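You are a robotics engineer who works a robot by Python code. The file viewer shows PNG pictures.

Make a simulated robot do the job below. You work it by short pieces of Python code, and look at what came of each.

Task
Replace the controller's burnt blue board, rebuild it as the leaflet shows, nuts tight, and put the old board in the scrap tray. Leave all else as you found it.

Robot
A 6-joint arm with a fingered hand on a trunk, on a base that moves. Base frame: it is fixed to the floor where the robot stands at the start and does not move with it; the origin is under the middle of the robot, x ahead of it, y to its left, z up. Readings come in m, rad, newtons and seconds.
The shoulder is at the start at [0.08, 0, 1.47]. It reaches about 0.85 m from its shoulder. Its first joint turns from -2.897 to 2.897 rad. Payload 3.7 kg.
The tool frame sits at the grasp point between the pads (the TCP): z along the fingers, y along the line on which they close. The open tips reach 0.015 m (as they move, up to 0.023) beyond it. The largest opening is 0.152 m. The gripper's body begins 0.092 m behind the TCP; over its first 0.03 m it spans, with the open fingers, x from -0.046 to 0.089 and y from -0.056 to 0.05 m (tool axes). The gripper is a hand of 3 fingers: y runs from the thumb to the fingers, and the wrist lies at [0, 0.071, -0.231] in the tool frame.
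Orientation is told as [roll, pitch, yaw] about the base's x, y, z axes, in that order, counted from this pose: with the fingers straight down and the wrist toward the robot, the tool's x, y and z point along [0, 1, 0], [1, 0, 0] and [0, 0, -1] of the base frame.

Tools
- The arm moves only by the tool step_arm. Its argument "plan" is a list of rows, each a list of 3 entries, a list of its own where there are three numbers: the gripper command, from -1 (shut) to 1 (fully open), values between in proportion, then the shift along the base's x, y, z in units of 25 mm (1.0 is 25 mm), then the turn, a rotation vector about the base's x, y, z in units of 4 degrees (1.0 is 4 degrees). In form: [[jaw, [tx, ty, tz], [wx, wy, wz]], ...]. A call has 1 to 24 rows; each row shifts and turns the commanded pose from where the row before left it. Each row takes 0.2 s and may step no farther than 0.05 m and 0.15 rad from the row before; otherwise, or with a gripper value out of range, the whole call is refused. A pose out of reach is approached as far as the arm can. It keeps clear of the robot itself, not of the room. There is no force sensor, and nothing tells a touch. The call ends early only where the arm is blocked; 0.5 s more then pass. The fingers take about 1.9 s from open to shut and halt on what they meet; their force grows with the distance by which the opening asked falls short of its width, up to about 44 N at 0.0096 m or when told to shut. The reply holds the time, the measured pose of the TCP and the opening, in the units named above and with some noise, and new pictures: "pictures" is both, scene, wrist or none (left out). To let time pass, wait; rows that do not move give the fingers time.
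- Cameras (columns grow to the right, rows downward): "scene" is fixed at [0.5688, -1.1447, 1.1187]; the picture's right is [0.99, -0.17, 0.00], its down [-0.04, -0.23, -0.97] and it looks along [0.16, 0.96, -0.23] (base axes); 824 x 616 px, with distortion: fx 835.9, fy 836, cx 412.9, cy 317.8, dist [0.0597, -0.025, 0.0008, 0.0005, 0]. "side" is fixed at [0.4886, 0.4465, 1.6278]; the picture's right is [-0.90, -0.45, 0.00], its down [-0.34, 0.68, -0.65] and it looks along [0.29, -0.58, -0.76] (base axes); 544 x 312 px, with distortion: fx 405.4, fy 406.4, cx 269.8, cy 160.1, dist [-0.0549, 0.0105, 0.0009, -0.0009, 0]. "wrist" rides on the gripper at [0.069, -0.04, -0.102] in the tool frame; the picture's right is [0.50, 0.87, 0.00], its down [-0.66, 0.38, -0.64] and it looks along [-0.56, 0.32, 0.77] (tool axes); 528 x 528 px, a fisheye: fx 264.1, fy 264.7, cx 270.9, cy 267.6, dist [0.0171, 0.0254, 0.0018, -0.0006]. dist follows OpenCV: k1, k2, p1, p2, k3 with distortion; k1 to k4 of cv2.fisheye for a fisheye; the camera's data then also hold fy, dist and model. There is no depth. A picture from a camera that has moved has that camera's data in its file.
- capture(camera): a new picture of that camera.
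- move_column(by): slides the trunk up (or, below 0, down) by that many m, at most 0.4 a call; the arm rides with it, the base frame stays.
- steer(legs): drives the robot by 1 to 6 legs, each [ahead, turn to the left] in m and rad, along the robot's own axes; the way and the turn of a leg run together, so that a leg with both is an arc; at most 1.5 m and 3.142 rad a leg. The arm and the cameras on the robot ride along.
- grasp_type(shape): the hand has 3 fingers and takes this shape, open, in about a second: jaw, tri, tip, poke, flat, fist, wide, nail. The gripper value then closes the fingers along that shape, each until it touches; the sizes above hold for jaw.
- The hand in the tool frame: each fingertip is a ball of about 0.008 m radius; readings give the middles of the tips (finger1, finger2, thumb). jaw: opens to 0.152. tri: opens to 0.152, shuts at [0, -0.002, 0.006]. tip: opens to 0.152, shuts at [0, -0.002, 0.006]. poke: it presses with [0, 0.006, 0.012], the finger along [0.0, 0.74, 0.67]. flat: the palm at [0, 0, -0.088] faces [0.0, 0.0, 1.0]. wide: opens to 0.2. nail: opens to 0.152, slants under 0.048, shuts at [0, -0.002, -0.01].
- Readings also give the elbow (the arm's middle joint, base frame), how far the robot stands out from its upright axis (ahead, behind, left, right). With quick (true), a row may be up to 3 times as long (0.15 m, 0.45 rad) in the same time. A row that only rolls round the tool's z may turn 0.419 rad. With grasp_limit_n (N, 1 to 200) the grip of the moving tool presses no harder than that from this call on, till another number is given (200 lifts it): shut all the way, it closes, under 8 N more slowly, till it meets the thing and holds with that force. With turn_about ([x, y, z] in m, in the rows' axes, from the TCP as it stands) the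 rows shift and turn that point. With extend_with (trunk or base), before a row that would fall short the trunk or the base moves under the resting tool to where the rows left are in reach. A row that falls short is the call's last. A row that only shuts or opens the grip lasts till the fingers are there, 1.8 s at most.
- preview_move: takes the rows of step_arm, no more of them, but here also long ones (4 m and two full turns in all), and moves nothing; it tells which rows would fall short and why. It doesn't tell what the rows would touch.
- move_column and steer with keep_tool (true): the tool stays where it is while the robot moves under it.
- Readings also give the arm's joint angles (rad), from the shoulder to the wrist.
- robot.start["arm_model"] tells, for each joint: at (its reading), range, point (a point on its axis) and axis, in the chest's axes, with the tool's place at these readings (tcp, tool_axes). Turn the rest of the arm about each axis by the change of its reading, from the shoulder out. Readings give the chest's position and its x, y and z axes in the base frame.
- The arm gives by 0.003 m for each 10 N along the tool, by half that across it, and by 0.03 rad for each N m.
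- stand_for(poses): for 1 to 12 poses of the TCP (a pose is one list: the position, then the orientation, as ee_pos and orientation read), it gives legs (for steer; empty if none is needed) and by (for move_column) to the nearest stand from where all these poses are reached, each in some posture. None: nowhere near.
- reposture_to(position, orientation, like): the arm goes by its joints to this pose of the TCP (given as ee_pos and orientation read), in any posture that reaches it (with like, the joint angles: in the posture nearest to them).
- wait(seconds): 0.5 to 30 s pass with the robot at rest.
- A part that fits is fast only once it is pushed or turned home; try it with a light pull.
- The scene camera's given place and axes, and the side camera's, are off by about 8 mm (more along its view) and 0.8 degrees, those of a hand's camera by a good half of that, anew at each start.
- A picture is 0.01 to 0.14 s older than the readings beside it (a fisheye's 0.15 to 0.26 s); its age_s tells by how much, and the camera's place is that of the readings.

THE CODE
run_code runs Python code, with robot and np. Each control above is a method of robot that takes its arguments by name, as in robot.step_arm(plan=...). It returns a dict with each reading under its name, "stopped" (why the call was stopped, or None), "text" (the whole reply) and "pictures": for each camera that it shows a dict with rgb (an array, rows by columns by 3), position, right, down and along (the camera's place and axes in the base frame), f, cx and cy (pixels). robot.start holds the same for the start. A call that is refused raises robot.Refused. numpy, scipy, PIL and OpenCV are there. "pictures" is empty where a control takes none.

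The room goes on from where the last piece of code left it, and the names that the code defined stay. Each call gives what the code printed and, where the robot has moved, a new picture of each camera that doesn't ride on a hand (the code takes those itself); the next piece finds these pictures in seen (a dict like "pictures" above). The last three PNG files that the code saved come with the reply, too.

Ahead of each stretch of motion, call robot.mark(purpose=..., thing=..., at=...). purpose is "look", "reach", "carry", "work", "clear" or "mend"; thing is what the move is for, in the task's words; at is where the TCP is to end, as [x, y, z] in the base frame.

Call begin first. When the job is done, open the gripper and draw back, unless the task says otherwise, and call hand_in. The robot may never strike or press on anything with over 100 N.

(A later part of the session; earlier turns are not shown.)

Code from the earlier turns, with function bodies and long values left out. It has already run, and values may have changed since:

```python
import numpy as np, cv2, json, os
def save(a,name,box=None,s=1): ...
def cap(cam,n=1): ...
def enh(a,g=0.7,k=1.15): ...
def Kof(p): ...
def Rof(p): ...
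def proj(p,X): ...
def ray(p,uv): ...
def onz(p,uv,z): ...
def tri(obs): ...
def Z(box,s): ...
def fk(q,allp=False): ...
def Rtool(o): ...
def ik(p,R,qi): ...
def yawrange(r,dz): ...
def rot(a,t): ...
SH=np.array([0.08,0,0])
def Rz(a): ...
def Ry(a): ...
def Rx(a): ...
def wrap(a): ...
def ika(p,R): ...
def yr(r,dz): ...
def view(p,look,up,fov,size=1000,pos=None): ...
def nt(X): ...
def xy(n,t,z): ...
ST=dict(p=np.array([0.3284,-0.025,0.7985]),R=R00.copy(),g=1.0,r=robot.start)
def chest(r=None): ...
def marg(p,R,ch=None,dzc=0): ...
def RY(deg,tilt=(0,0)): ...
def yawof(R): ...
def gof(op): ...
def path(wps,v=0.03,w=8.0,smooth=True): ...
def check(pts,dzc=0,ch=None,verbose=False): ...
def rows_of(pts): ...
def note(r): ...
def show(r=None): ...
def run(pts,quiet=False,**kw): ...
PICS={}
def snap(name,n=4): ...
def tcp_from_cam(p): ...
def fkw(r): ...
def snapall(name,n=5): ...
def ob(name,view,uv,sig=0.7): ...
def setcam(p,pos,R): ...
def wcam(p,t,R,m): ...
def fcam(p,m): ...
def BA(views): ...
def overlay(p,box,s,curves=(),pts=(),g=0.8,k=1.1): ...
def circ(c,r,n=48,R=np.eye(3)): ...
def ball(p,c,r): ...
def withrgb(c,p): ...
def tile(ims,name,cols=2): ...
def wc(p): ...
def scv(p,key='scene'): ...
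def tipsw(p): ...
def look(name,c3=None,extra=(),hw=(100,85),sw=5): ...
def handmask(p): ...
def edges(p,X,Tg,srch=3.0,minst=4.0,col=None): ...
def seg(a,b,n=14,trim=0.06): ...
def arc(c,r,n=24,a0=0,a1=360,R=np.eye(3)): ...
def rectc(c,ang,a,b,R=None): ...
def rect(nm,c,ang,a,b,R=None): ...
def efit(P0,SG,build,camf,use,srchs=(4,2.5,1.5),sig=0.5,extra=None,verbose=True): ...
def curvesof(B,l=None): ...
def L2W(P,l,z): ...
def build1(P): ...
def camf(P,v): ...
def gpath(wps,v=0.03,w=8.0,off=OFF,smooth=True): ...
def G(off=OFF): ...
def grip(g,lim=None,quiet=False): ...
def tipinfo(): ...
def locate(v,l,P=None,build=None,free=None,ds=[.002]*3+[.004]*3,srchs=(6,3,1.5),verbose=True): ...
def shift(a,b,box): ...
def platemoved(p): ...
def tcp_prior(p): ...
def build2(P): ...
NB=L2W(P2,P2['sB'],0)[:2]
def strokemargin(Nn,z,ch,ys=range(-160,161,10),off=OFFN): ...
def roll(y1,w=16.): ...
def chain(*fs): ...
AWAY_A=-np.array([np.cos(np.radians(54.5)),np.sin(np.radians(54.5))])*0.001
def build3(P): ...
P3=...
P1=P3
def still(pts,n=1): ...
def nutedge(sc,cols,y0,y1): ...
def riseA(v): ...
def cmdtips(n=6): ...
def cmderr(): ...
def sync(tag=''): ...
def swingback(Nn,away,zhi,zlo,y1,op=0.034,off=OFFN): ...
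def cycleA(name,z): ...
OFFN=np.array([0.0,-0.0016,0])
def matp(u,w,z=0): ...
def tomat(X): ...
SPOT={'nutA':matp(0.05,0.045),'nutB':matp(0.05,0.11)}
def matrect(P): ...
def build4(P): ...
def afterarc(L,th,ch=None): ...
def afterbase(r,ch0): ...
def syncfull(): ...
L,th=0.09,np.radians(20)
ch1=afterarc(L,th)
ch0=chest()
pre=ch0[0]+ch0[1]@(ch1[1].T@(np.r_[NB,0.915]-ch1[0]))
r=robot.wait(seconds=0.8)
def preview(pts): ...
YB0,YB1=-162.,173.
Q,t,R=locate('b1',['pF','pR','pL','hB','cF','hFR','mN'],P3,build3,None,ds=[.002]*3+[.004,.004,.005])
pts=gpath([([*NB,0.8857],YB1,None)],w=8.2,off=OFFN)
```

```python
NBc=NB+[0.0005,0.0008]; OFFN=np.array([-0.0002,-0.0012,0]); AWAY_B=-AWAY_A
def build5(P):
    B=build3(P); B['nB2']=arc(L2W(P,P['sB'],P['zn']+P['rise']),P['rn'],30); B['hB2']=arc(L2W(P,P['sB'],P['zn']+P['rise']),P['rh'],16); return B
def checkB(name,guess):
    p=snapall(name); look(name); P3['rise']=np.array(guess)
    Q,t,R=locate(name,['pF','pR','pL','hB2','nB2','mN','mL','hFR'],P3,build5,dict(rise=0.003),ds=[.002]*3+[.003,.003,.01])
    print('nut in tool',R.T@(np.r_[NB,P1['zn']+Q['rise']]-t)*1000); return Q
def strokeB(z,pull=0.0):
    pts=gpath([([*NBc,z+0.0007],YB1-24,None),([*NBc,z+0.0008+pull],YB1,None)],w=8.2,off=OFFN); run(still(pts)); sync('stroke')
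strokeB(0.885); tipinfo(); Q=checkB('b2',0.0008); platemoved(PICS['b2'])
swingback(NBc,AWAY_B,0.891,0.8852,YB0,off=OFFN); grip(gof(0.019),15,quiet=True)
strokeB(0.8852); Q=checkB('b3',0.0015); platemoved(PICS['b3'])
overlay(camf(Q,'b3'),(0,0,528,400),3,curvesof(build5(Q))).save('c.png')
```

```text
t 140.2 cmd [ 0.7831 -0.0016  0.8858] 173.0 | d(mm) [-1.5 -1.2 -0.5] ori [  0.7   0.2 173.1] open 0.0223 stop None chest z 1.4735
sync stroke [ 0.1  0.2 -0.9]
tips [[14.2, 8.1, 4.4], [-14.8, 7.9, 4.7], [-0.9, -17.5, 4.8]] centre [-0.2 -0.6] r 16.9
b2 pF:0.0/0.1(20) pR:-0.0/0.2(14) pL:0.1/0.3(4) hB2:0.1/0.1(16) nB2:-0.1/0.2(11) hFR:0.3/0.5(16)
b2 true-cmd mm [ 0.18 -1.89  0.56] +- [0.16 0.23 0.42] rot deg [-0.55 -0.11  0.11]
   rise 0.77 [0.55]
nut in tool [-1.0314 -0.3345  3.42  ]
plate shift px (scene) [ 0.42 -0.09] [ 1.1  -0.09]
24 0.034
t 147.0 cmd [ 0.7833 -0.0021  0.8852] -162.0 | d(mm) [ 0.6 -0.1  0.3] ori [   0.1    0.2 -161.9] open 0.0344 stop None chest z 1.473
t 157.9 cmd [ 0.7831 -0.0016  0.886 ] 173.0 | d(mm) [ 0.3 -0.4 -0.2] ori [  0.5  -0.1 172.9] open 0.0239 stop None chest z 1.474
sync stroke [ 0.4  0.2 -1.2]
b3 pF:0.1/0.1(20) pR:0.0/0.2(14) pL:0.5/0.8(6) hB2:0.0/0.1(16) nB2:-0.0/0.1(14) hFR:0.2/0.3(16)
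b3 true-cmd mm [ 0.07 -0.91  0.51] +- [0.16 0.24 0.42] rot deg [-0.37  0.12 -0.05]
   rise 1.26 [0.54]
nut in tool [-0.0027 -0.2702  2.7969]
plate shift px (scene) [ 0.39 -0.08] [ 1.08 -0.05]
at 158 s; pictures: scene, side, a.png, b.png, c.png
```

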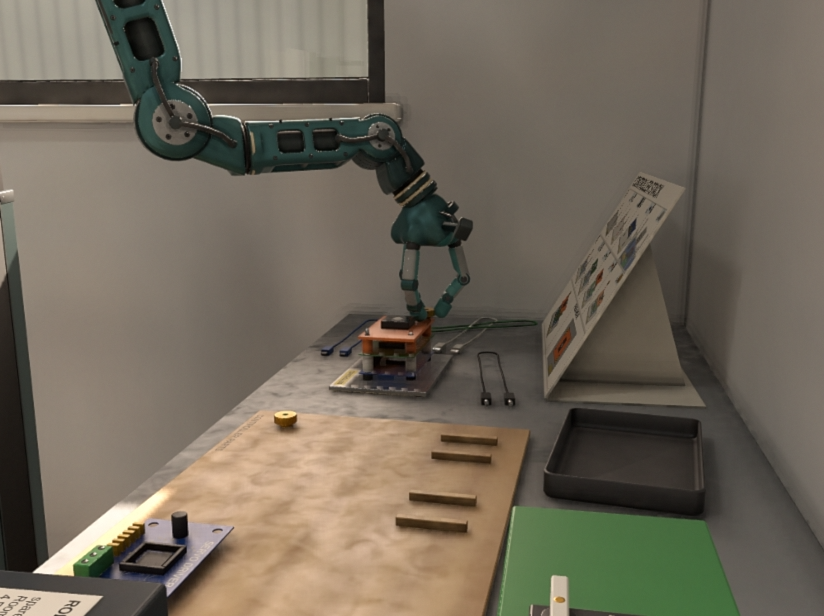

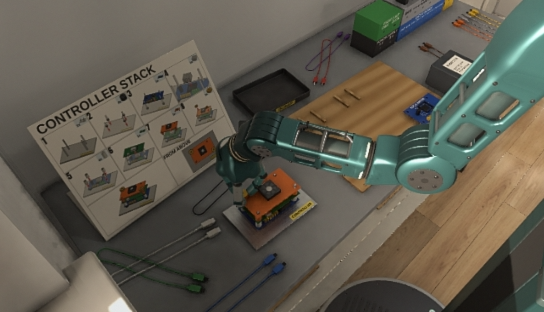

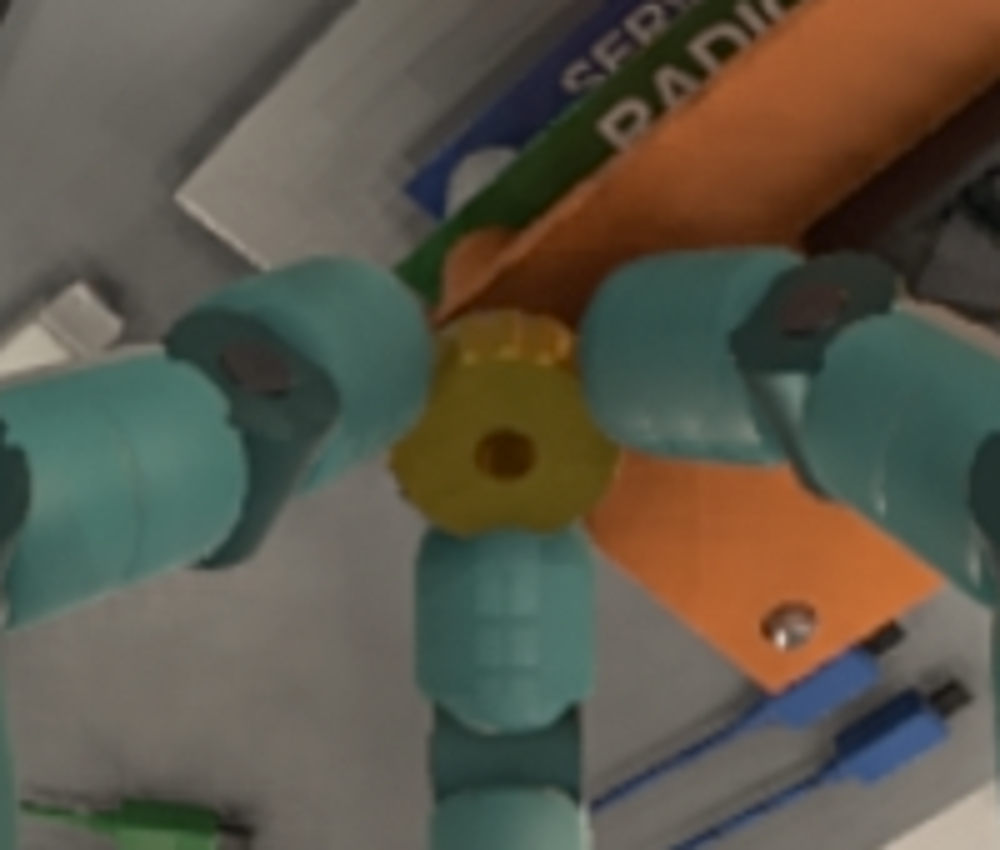

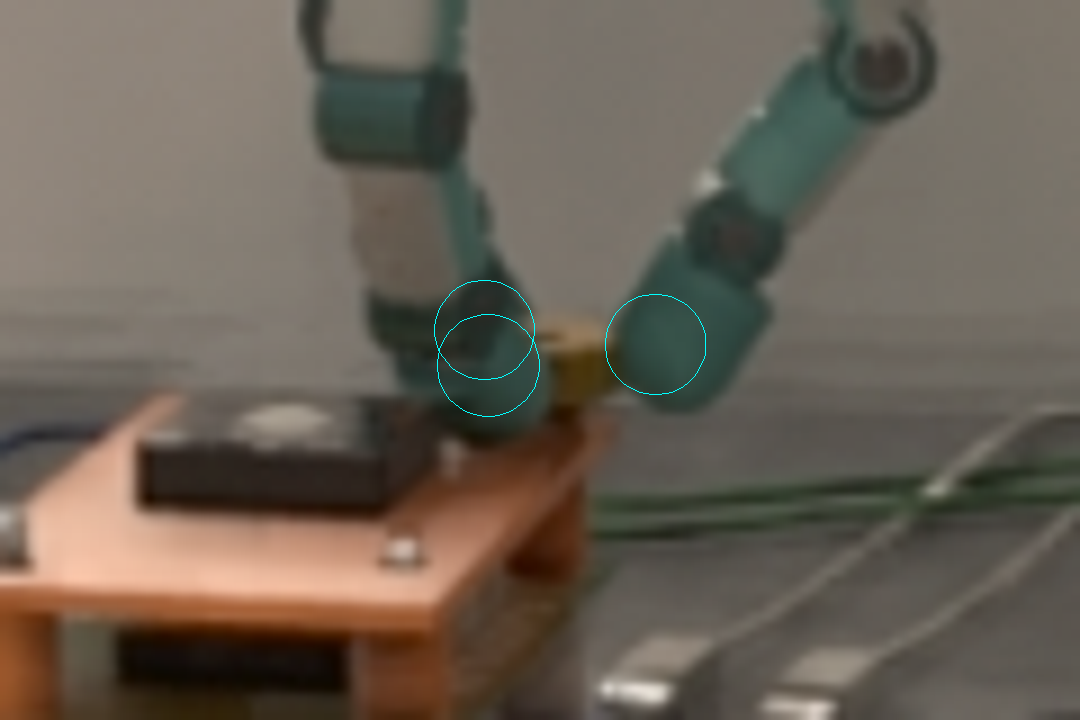

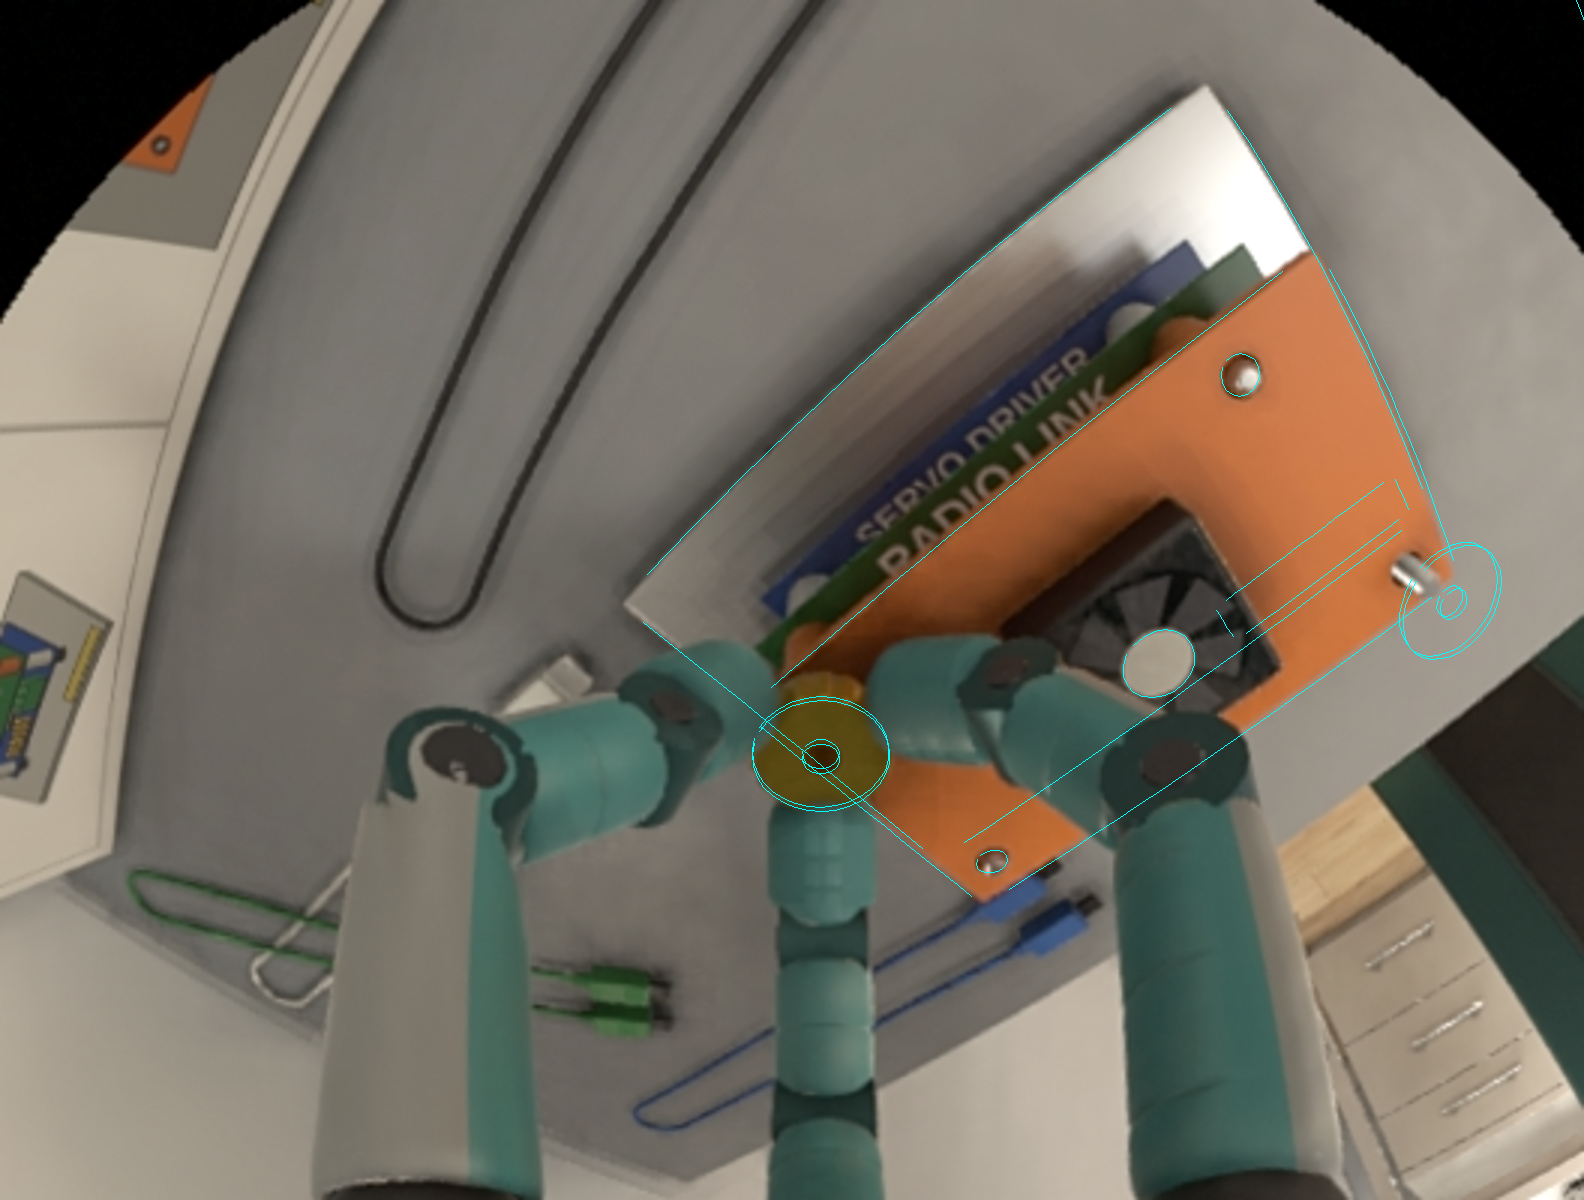

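```python
for z,pull in ((0.8858,0.0005),(0.8865,0.0005),(0.8872,0.003)):
    swingback(NBc,AWAY_B,0.8915,z,YB0,off=OFFN); grip(gof(0.019),15,quiet=True)
    strokeB(z,pull)
Q=checkB('b4',0.005); tipinfo(); platemoved(PICS['b4'])
```

```text
24 0.033
t 164.7 cmd [ 0.7833 -0.0021  0.8858] -162.0 | d(mm) [0.5 1.3 0.5] ori [   0.5    0.2 -162. ] open 0.0329 stop None chest z 1.474
t 175.0 cmd [ 0.7831 -0.0016  0.8871] 173.0 | d(mm) [-0.  -0.  -0.9] ori [  0.4  -0.1 173.1] open 0.0233 stop None chest z 1.4746
sync stroke [-0.8  0.1 -0.5]
sync release [0.3 0.1 0.6]
24 0.031
t 181.6 cmd [ 0.7833 -0.0021  0.8865] -162.0 | d(mm) [ 0.   0.1 -0.3] ori [   0.1    0.1 -161.7] open 0.0359 stop None chest z 1.4736
t 192.4 cmd [ 0.7831 -0.0016  0.8878] 173.0 | d(mm) [ 0.2 -1.4 -0.8] ori [  0.5   0.2 173. ] open 0.0254 stop None chest z 1.4736
sync stroke [ 0.1 -0.  -1. ]
24 0.032
t 199.0 cmd [ 0.7833 -0.0021  0.8872] -162.0 | d(mm) [0.8 0.8 0.6] ori [   0.2    0.3 -161.9] open 0.0326 stop None chest z 1.4736
sync swing [ 0.6 -0.4  0.1]
t 209.5 cmd [ 0.7831 -0.0016  0.891 ] 173.0 | d(mm) [-0.7  1.1 -0.7] ori [  0.4   0.2 173.2] open 0.0228 stop None chest z 1.4735
sync stroke [-1.3  0.2 -1.1]
b4 pF:0.0/0.1(20) pR:-0.0/0.2(14) pL:0.1/0.1(5) hB2:0.1/0.1(16) nB2:-0.4/0.4(10) hFR:-0.1/0.5(16)
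b4 true-cmd mm [ 1.33 -0.51 -0.05] +- [0.16 0.25 0.39] rot deg [-0.37 -0.03 -0.06]
   rise 8.2 [0.55]
nut in tool [ 0.3046 -0.7609  0.3436]
tips [[13.2, 6.6, 3.3], [-13.7, 7.0, 3.8], [-0.1, -16.6, 3.8]] centre [-0.4 -1. ] r 15.6
plate shift px (scene) [ 0.45 -0.1 ] [ 1.09 -0.14]
at 209 s; pictures: scene, side, a.png, b.png
```

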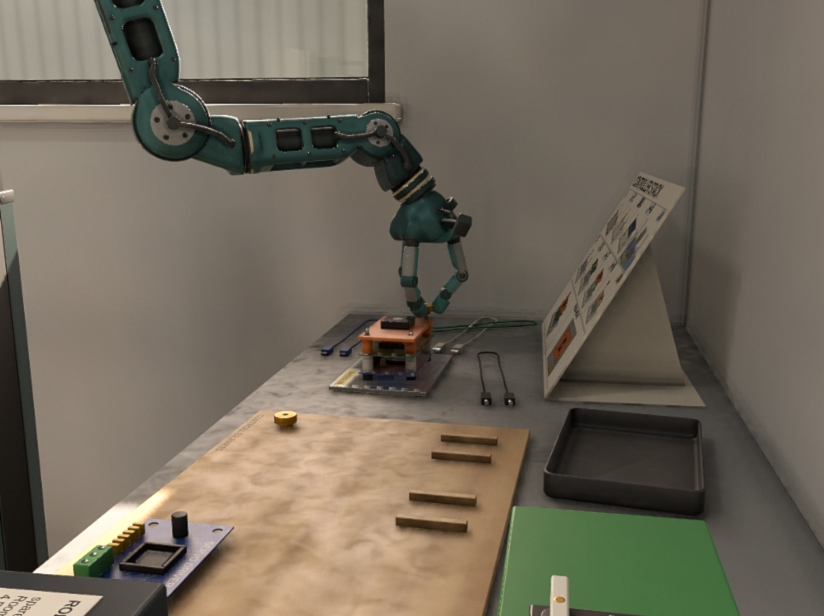

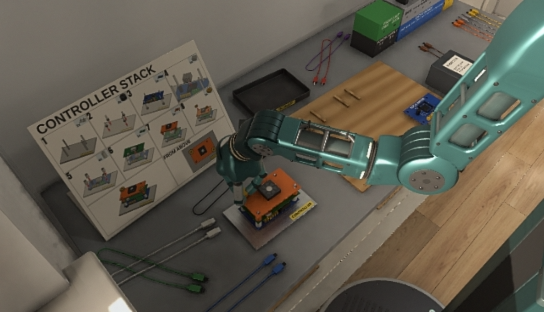

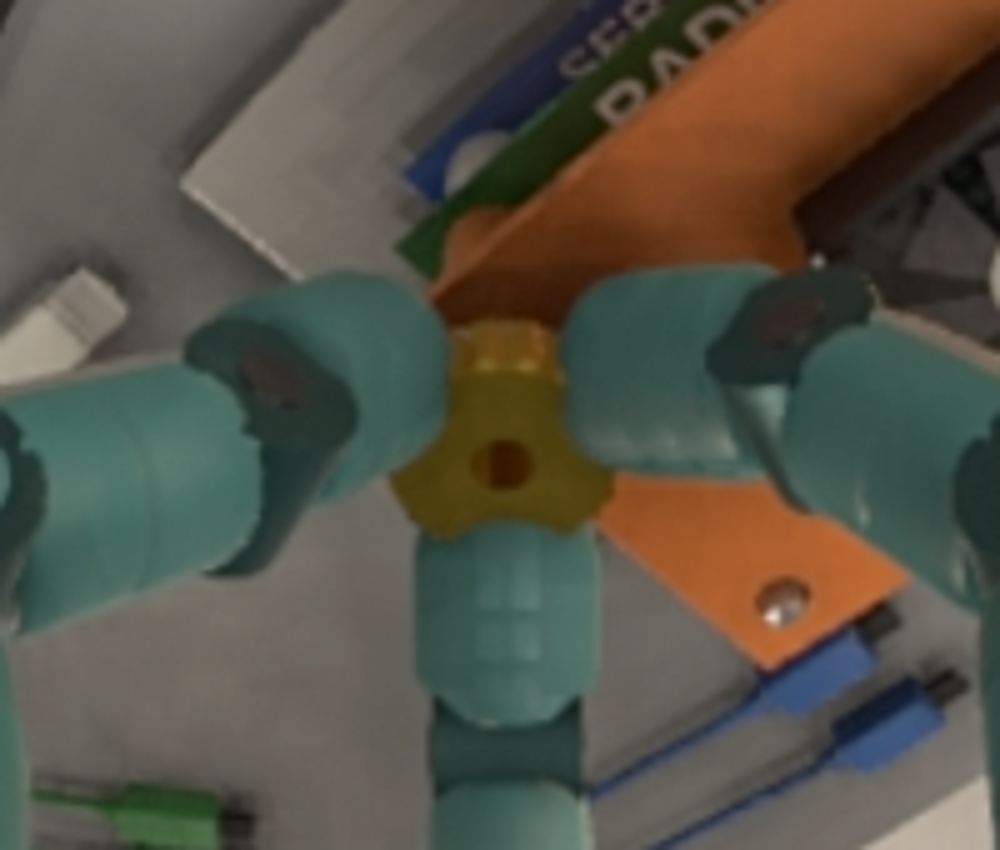

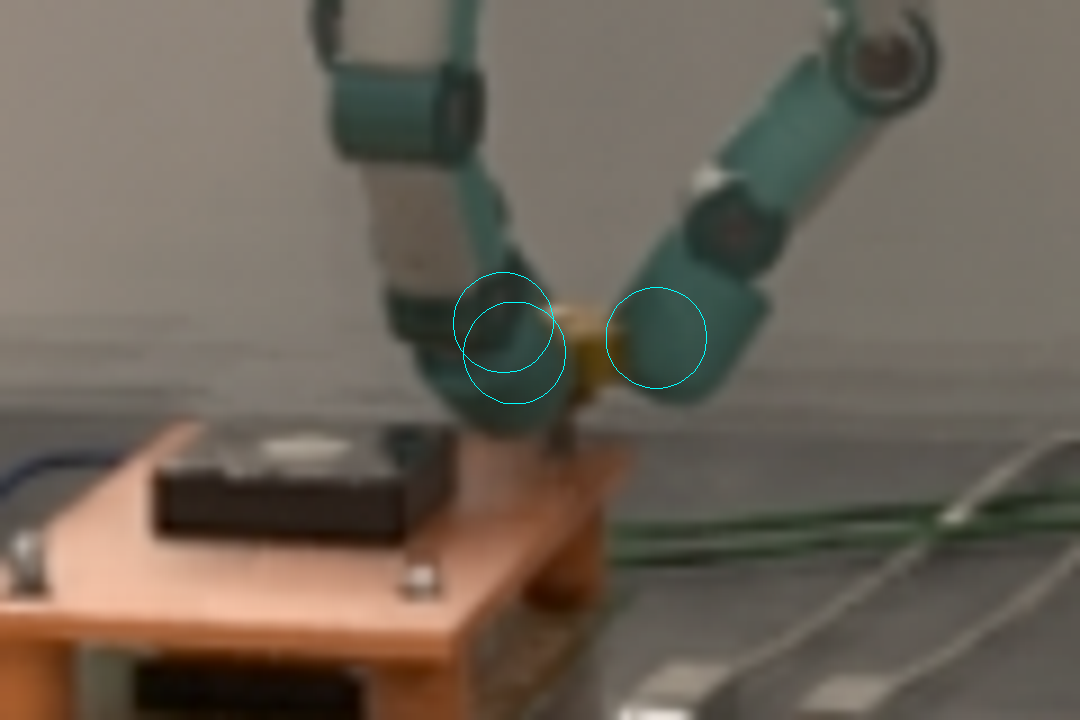

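```python
def column(by,**kw):
    r=robot.move_column(by=by,**kw); note(r)
    if not kw.get('keep_tool'): ST['p']=ST['p']+[0,0,by]
    sync('column'); show(); 
def radial(X):
    c,Rc=chest(); sh=c+Rc@SH; return np.degrees(np.arctan2(X[1]-sh[1],X[0]-sh[0])),np.hypot(X[0]-sh[0],X[1]-sh[1])
s=SPOT['nutB'][:2]; print(s,radial(s))
robot.mark(purpose='carry',thing='far nut, to the parts mat',at=[*s,0.8235])
g0=G(OFFN)
pts=chain(lambda:gpath([([*g0[:2],0.905],None,None)],v=0.006,off=OFFN,smooth=False),
          lambda:gpath([([0.77,-0.025,0.915],166,None),([0.66,-0.17,0.92],135,None),([*s,0.92],100,None)],v=0.035,off=OFFN))
print(len(pts),check(pts),check(pts[-1:],dzc=0)); run(pts); sync()
column(-0.085)
run(still(gpath([([*s,0.8226],None,None)],v=0.005,off=OFFN)))
robot.mark(purpose='clear',thing='far nut on the mat',at=[*s,0.86])
grip(gof(0.038)); sync('rel'); p=snapall('m4'); look('m4')
```

```text
[ 0.5549 -0.3063] (np.float64(-54.82371597540461), np.float64(0.3117793560773908))
15 0.20450007499111056 0.45673846224513426
t 212.9 cmd [ 0.5545 -0.3051  0.92  ] 100.0 | d(mm) [ 0.4  0.2 -0.1] ori [ 0.3  0.1 99.8] open 0.0227 stop None chest z 1.4735
sync  [-0.1  0.7  0.1]
t 214.5 cmd [ 0.5544 -0.3044  0.8351] 100.0 | d(mm) [ 0.5 -0.3  1.1] ori [ 0.3  0.2 99.9] open 0.0227 stop None chest z 1.3908
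t 215.9 cmd [ 0.5545 -0.3051  0.8226] 100.0 | d(mm) [ 0.7 -0.5 -0.1] ori [  0.3   0.2 100. ] open 0.0226 stop None chest z 1.3908
t 217.4 cmd [ 0.5545 -0.3051  0.8226] 100.0 | d(mm) [ 1.2 -0.6  1.9] ori [  0.2   0.2 100. ] open 0.0373 stop None chest z 1.3908
sync rel [0.5 0.5 0.2]
at 217 s; pictures: scene, side, a.png, b.png
```

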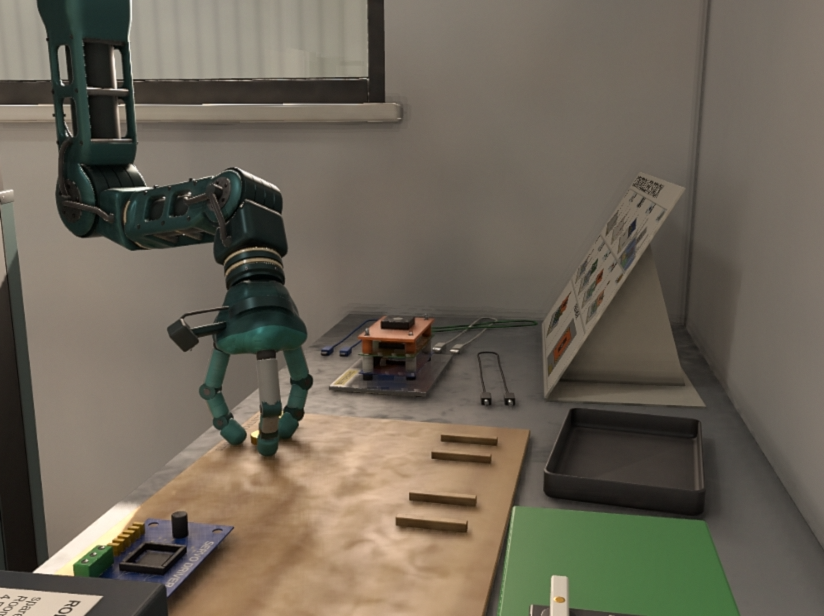

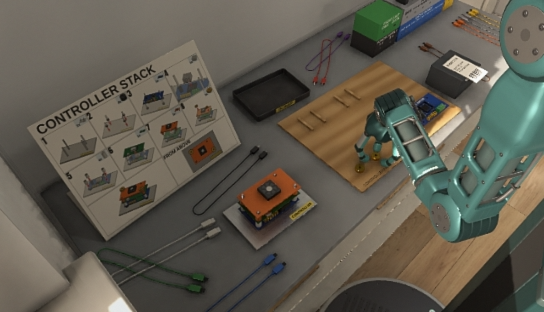

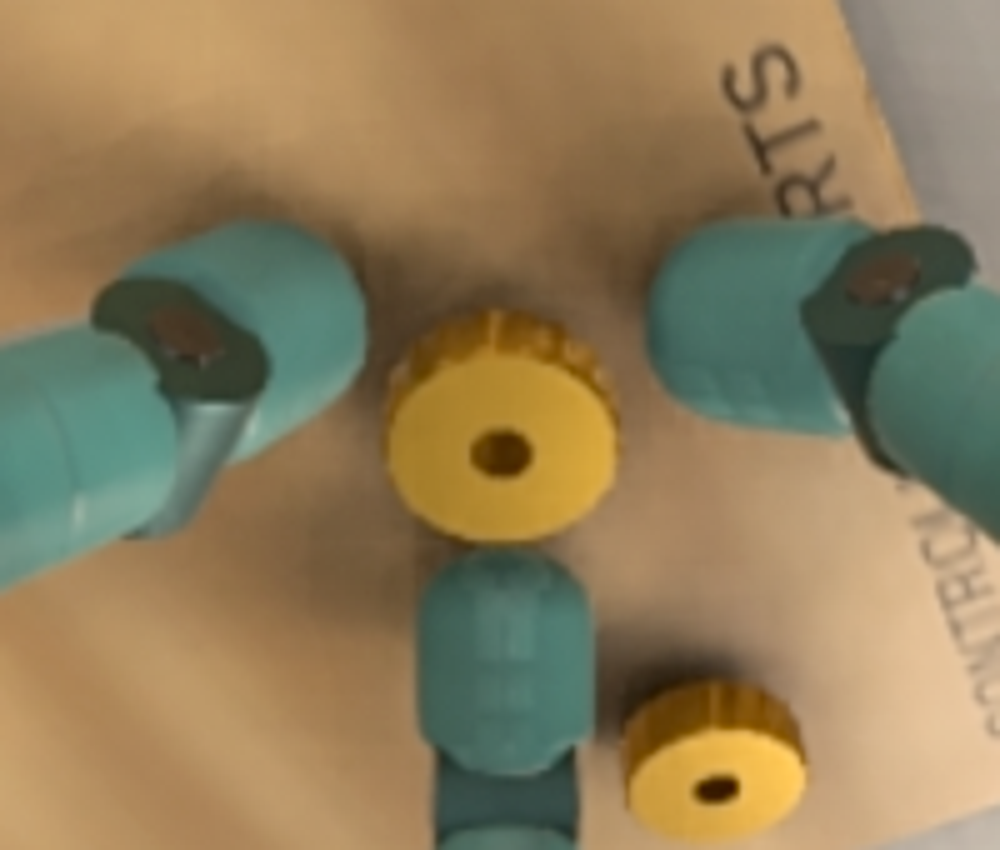

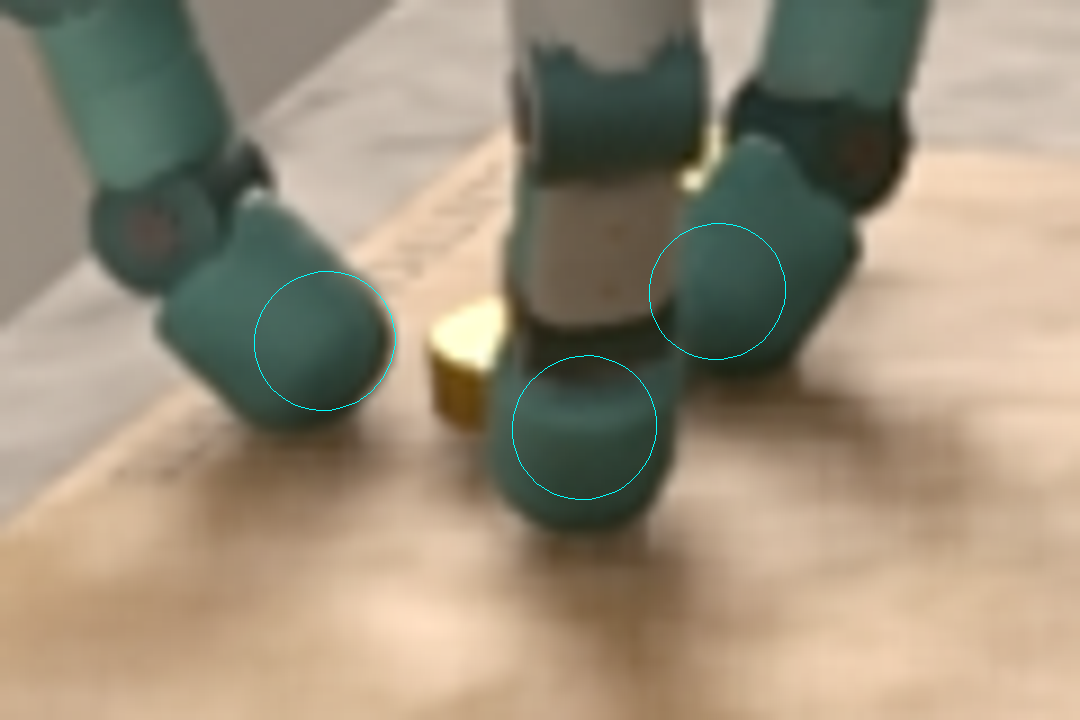

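```python
OFFB=np.array([0,-0.016,0]); YC=np.degrees(P3['phi'])+180; CC=np.array(P3['c'])
robot.mark(purpose='reach',thing='orange cover',at=list(np.r_[CC,0.871]-RY(YC)@OFFB))
tg=np.r_[CC,0.935]-RY(YC)@OFFB
pts=path([(ST['p']+[0,0,0.025],None,gof(0.04)),([0.58,-0.26,0.895],110,gof(0.07)),([0.66,-0.13,0.93],140,gof(0.11)),(tg,YC,gof(0.128))],v=0.035); print(len(pts),check(pts))
run(still(pts)); sync(); tipinfo()
p=snapall('c0')
overlay(wc('c0'),(0,0,528,400),3,curvesof(build3(P3))).save('a.png')
```

```text
12 0.29835293290264486
t 220.5 cmd [ 0.7223 -0.0361  0.935 ] 157.4 | d(mm) [ 0.3 -1.4 -0.2] ori [  0.5  -0.2 157.7] open 0.1235 stop None chest z 1.3908
tips [[62.1, 35.7, 5.5], [-61.7, 35.9, 6.4], [0.0, -71.8, 5.9]] centre [ 0.1 -0.2] r 71.6
at 220 s; pictures: scene, side, a.png
```

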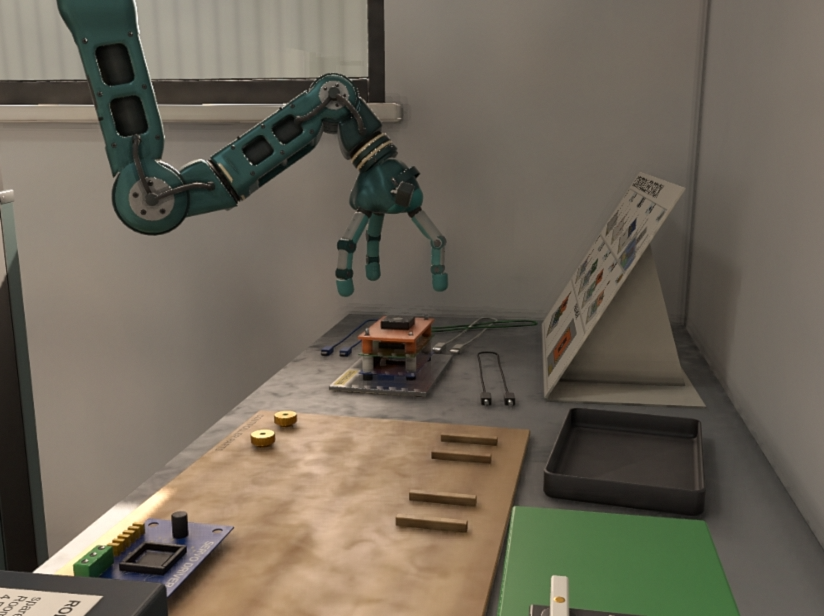

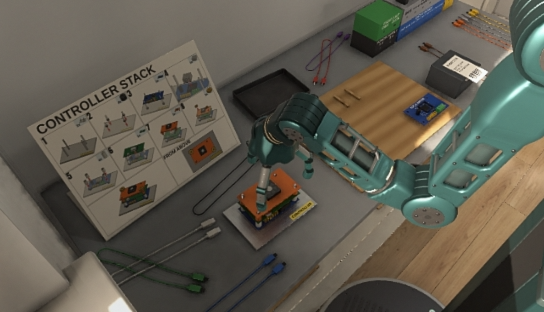

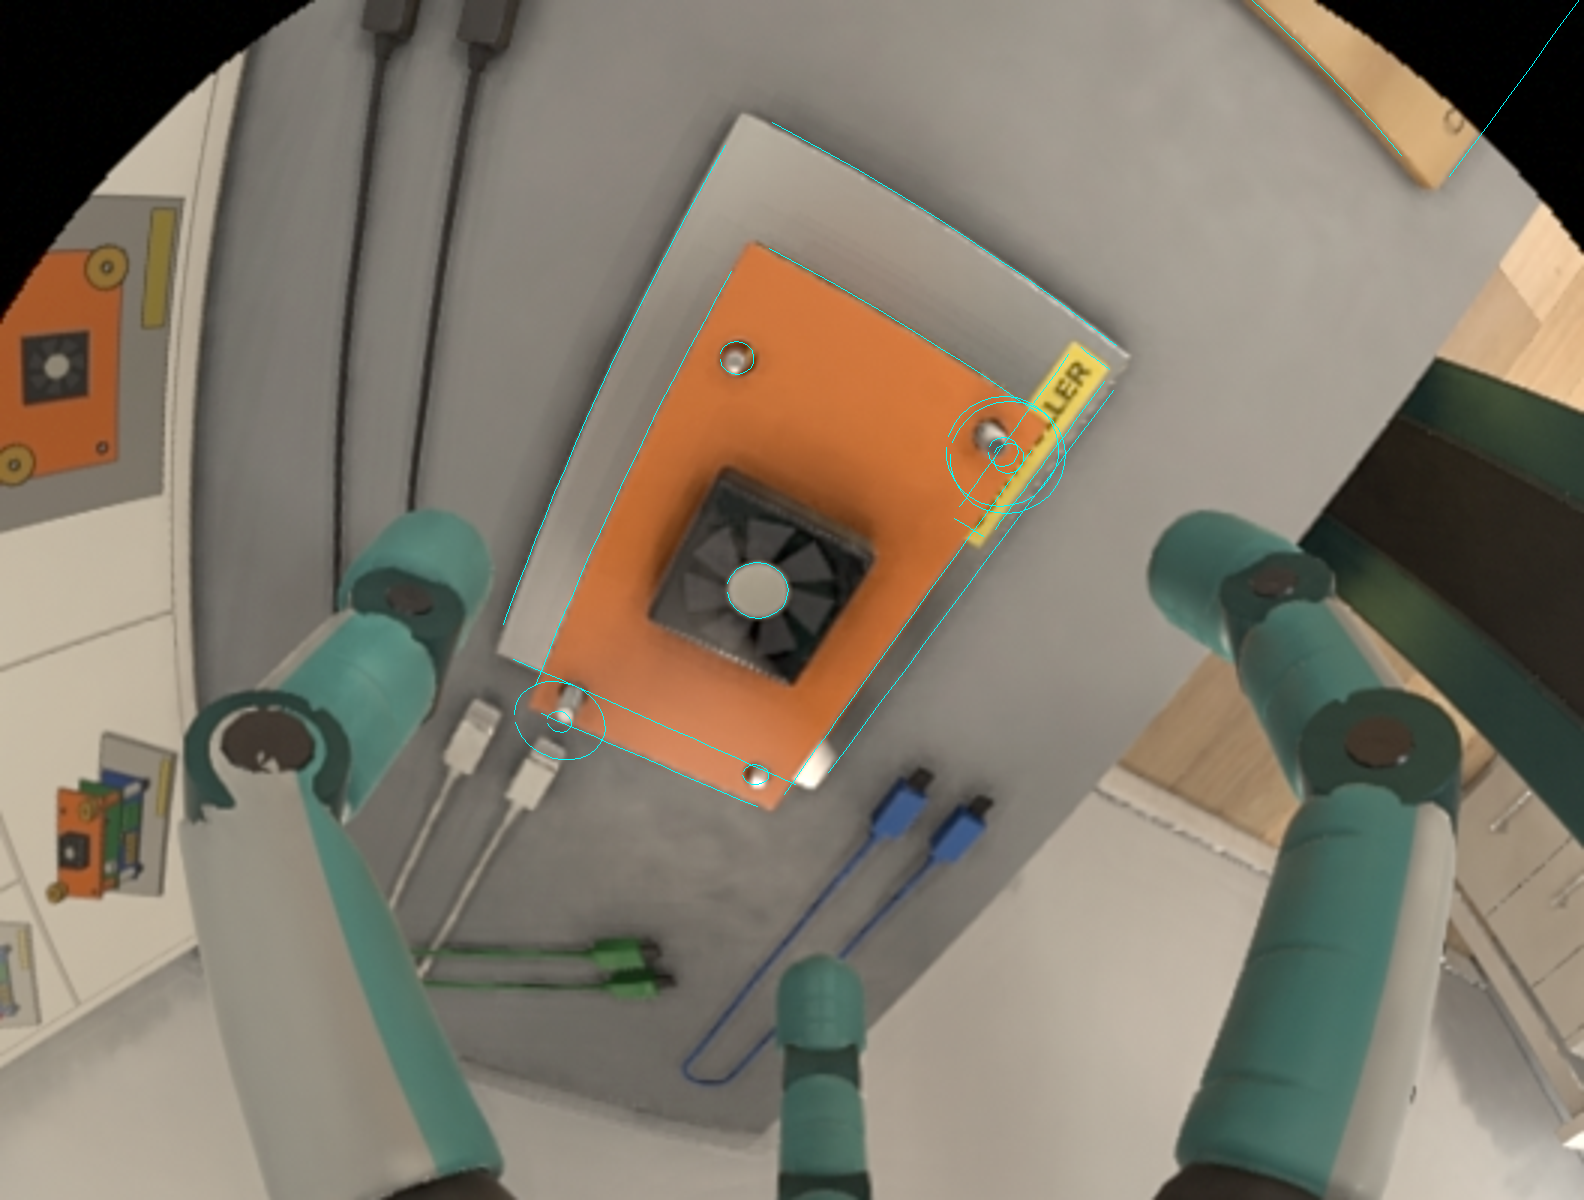

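```python
Q,t,R=locate('c0',['pF','pR','pN','lR','cF','cR','cN','cL','fanc','hFR','hNL'],P3,build3,dict(co=0.001,cphi=0.01),ds=[.002]*3+[.004,.004,.01])
column(-0.05)
tg=np.r_[CC,0.871]-RY(YC)@OFFB
run(still(path([(tg,YC,None)],v=0.007)))
p=snapall('c1',3)
grip(gof(0.100),12); tipinfo(); run(still([(ST['p'],ST['yaw'],ST['g'])],0),quiet=True)
p=snapall('c2')
def lookB(name,curves=(),c3=None):
    p=PICS[name]; overlay(wc(p),(30,0,500,360),3,curves).save('a.png')
    s=scv(p); c3=tcp_prior(p)[0]-[0,0,0.015] if c3 is None else c3; u=proj(s,c3)[0].astype(int)
    overlay(s,(u[0]-80,u[1]-50,u[0]+80,u[1]+50),8,[]).save('b.png')
lookB('c2')
Q,t,R=locate('c2',['pF','pR','lR','cF','cR','cN','cL','fanc','hFR'],P3,build3,dict(co=0.001,cphi=0.01,zc=0.001),ds=[.002]*3+[.004,.004,.01])
```

```text
c0 pF:-0.0/0.1(20) pR:-0.0/0.1(14) pN:-0.3/0.4(18) lR:0.2/0.2(7) cF:0.1/0.2(20) cR:-0.1/0.2(14) cN:0.1/0.2(20) cL:-0.1/0.1(14) fanc:0.0/0.2(20) hFR:0.1/0.7(16) hNL:0.1/0.4(16)
c0 true-cmd mm [ 0.1  -0.38  1.51] +- [0.24 0.27 0.24] rot deg [-0.04  0.32 -0.24]
   co [-0.26  0.14] [0.17 0.19]
   cphi -5.96 [3.44]
t 221.7 cmd [ 0.7223 -0.0361  0.885 ] 157.4 | d(mm) [-0.2  0.   0.8] ori [  0.5  -0.2 157.7] open 0.1253 stop None chest z 1.3397
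t 222.5 cmd [ 0.7223 -0.0361  0.871 ] 157.4 | d(mm) [-1.3  1.4  0. ] ori [  0.5  -0.2 157.8] open 0.1253 stop None chest z 1.3397
t 223.9 cmd [ 0.7223 -0.0361  0.871 ] 157.4 | d(mm) [-1.7  1.8 -0.2] ori [  0.5  -0.3 157.8] open 0.0869 stop None chest z 1.3396
tips [[40.7, 23.2, 5.6], [-38.7, 23.9, 5.8], [0.1, -59.1, 5.9]] centre [ 0.7 -8.2] r 50.9
c2 pF:-0.2/0.2(12) pR:-0.1/0.1(14) lR:0.3/0.3(7) cF:-0.1/0.1(9) cR:0.0/0.1(14) cN:-0.1/0.1(13) cL:0.1/0.2(10) fanc:-0.2/0.2(20) hFR:0.2/0.5(16)
c2 true-cmd mm [-1.49  0.13 -0.32] +- [0.12 0.12 0.27] rot deg [-0.42  0.09  0.25]
   co [0.18 0.41] [0.16 0.15]
   cphi -0.14 [3.55]
   zc 866.56 [0.34]
at 225 s; pictures: scene, side, a.png, b.png
```

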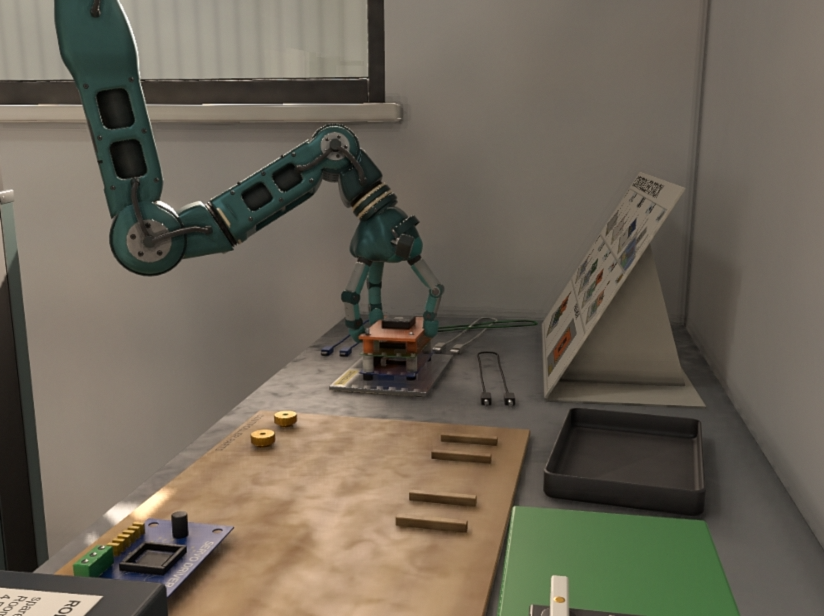

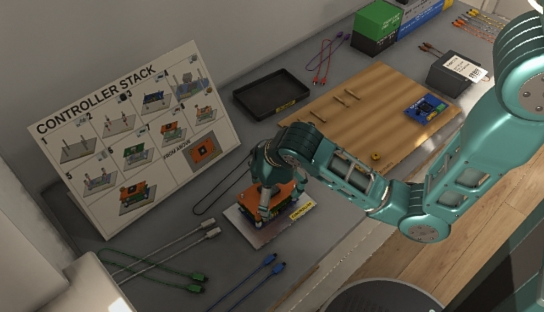

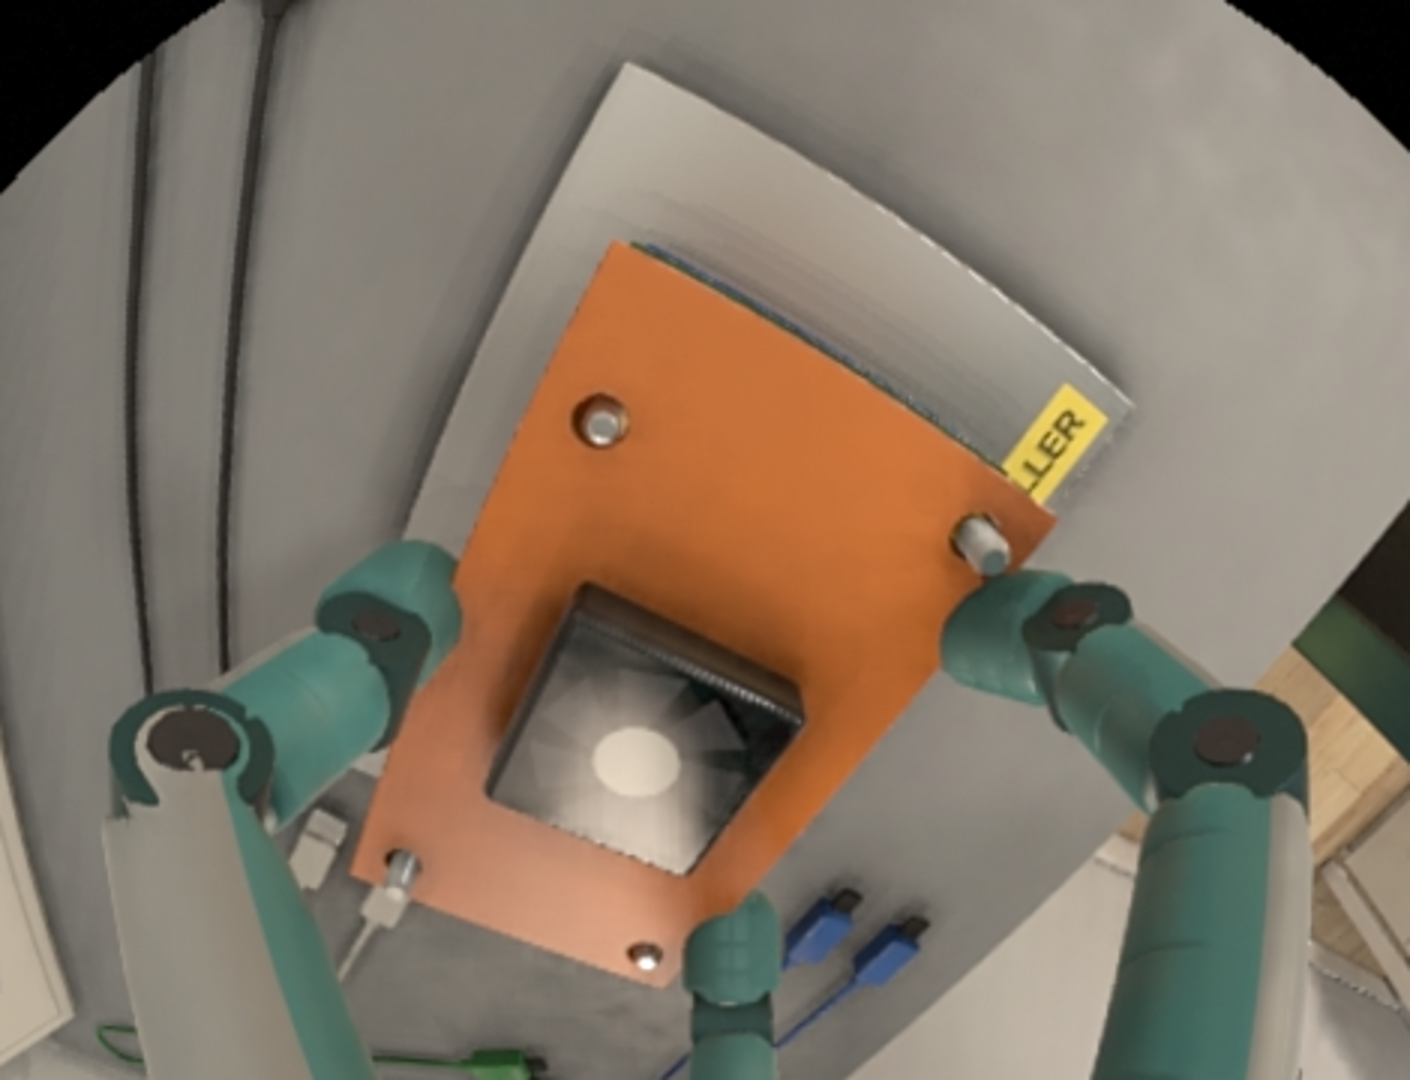

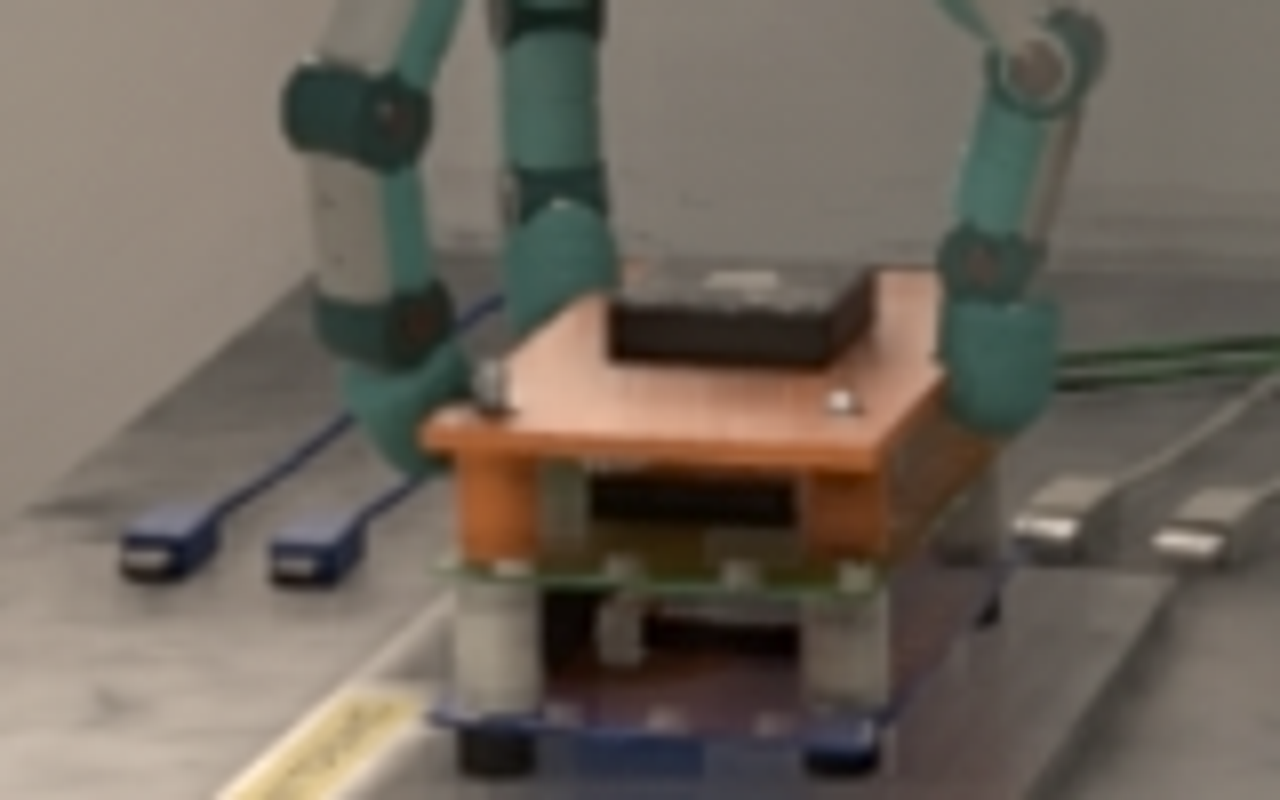

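```python
robot.mark(purpose='carry',thing='orange cover, to the rails on the mat',at=list(matp(0.259,0.23,0.83)))
p0=ST['p']+[-0.0014,0.0003,0]
run(still(path([(p0+[0,0,0.003],None,None),(p0+[0,0,0.05],None,None)],v=0.006))); sync(); tipinfo()
p=snapall('c3'); lookB('c3',c3=np.r_[CC,0.875])
```

```text
t 227.2 cmd [ 0.7209 -0.0358  0.921 ] 157.4 | d(mm) [-0.4 -0.4  0.1] ori [  0.4   0.  157.6] open 0.0887 stop None chest z 1.3396
tips [[41.4, 24.1, 6.1], [-39.0, 23.1, 6.2], [0.1, -59.1, 5.9]] centre [ 1.6 -8. ] r 51.1
at 227 s; pictures: scene, side, a.png, b.png
```

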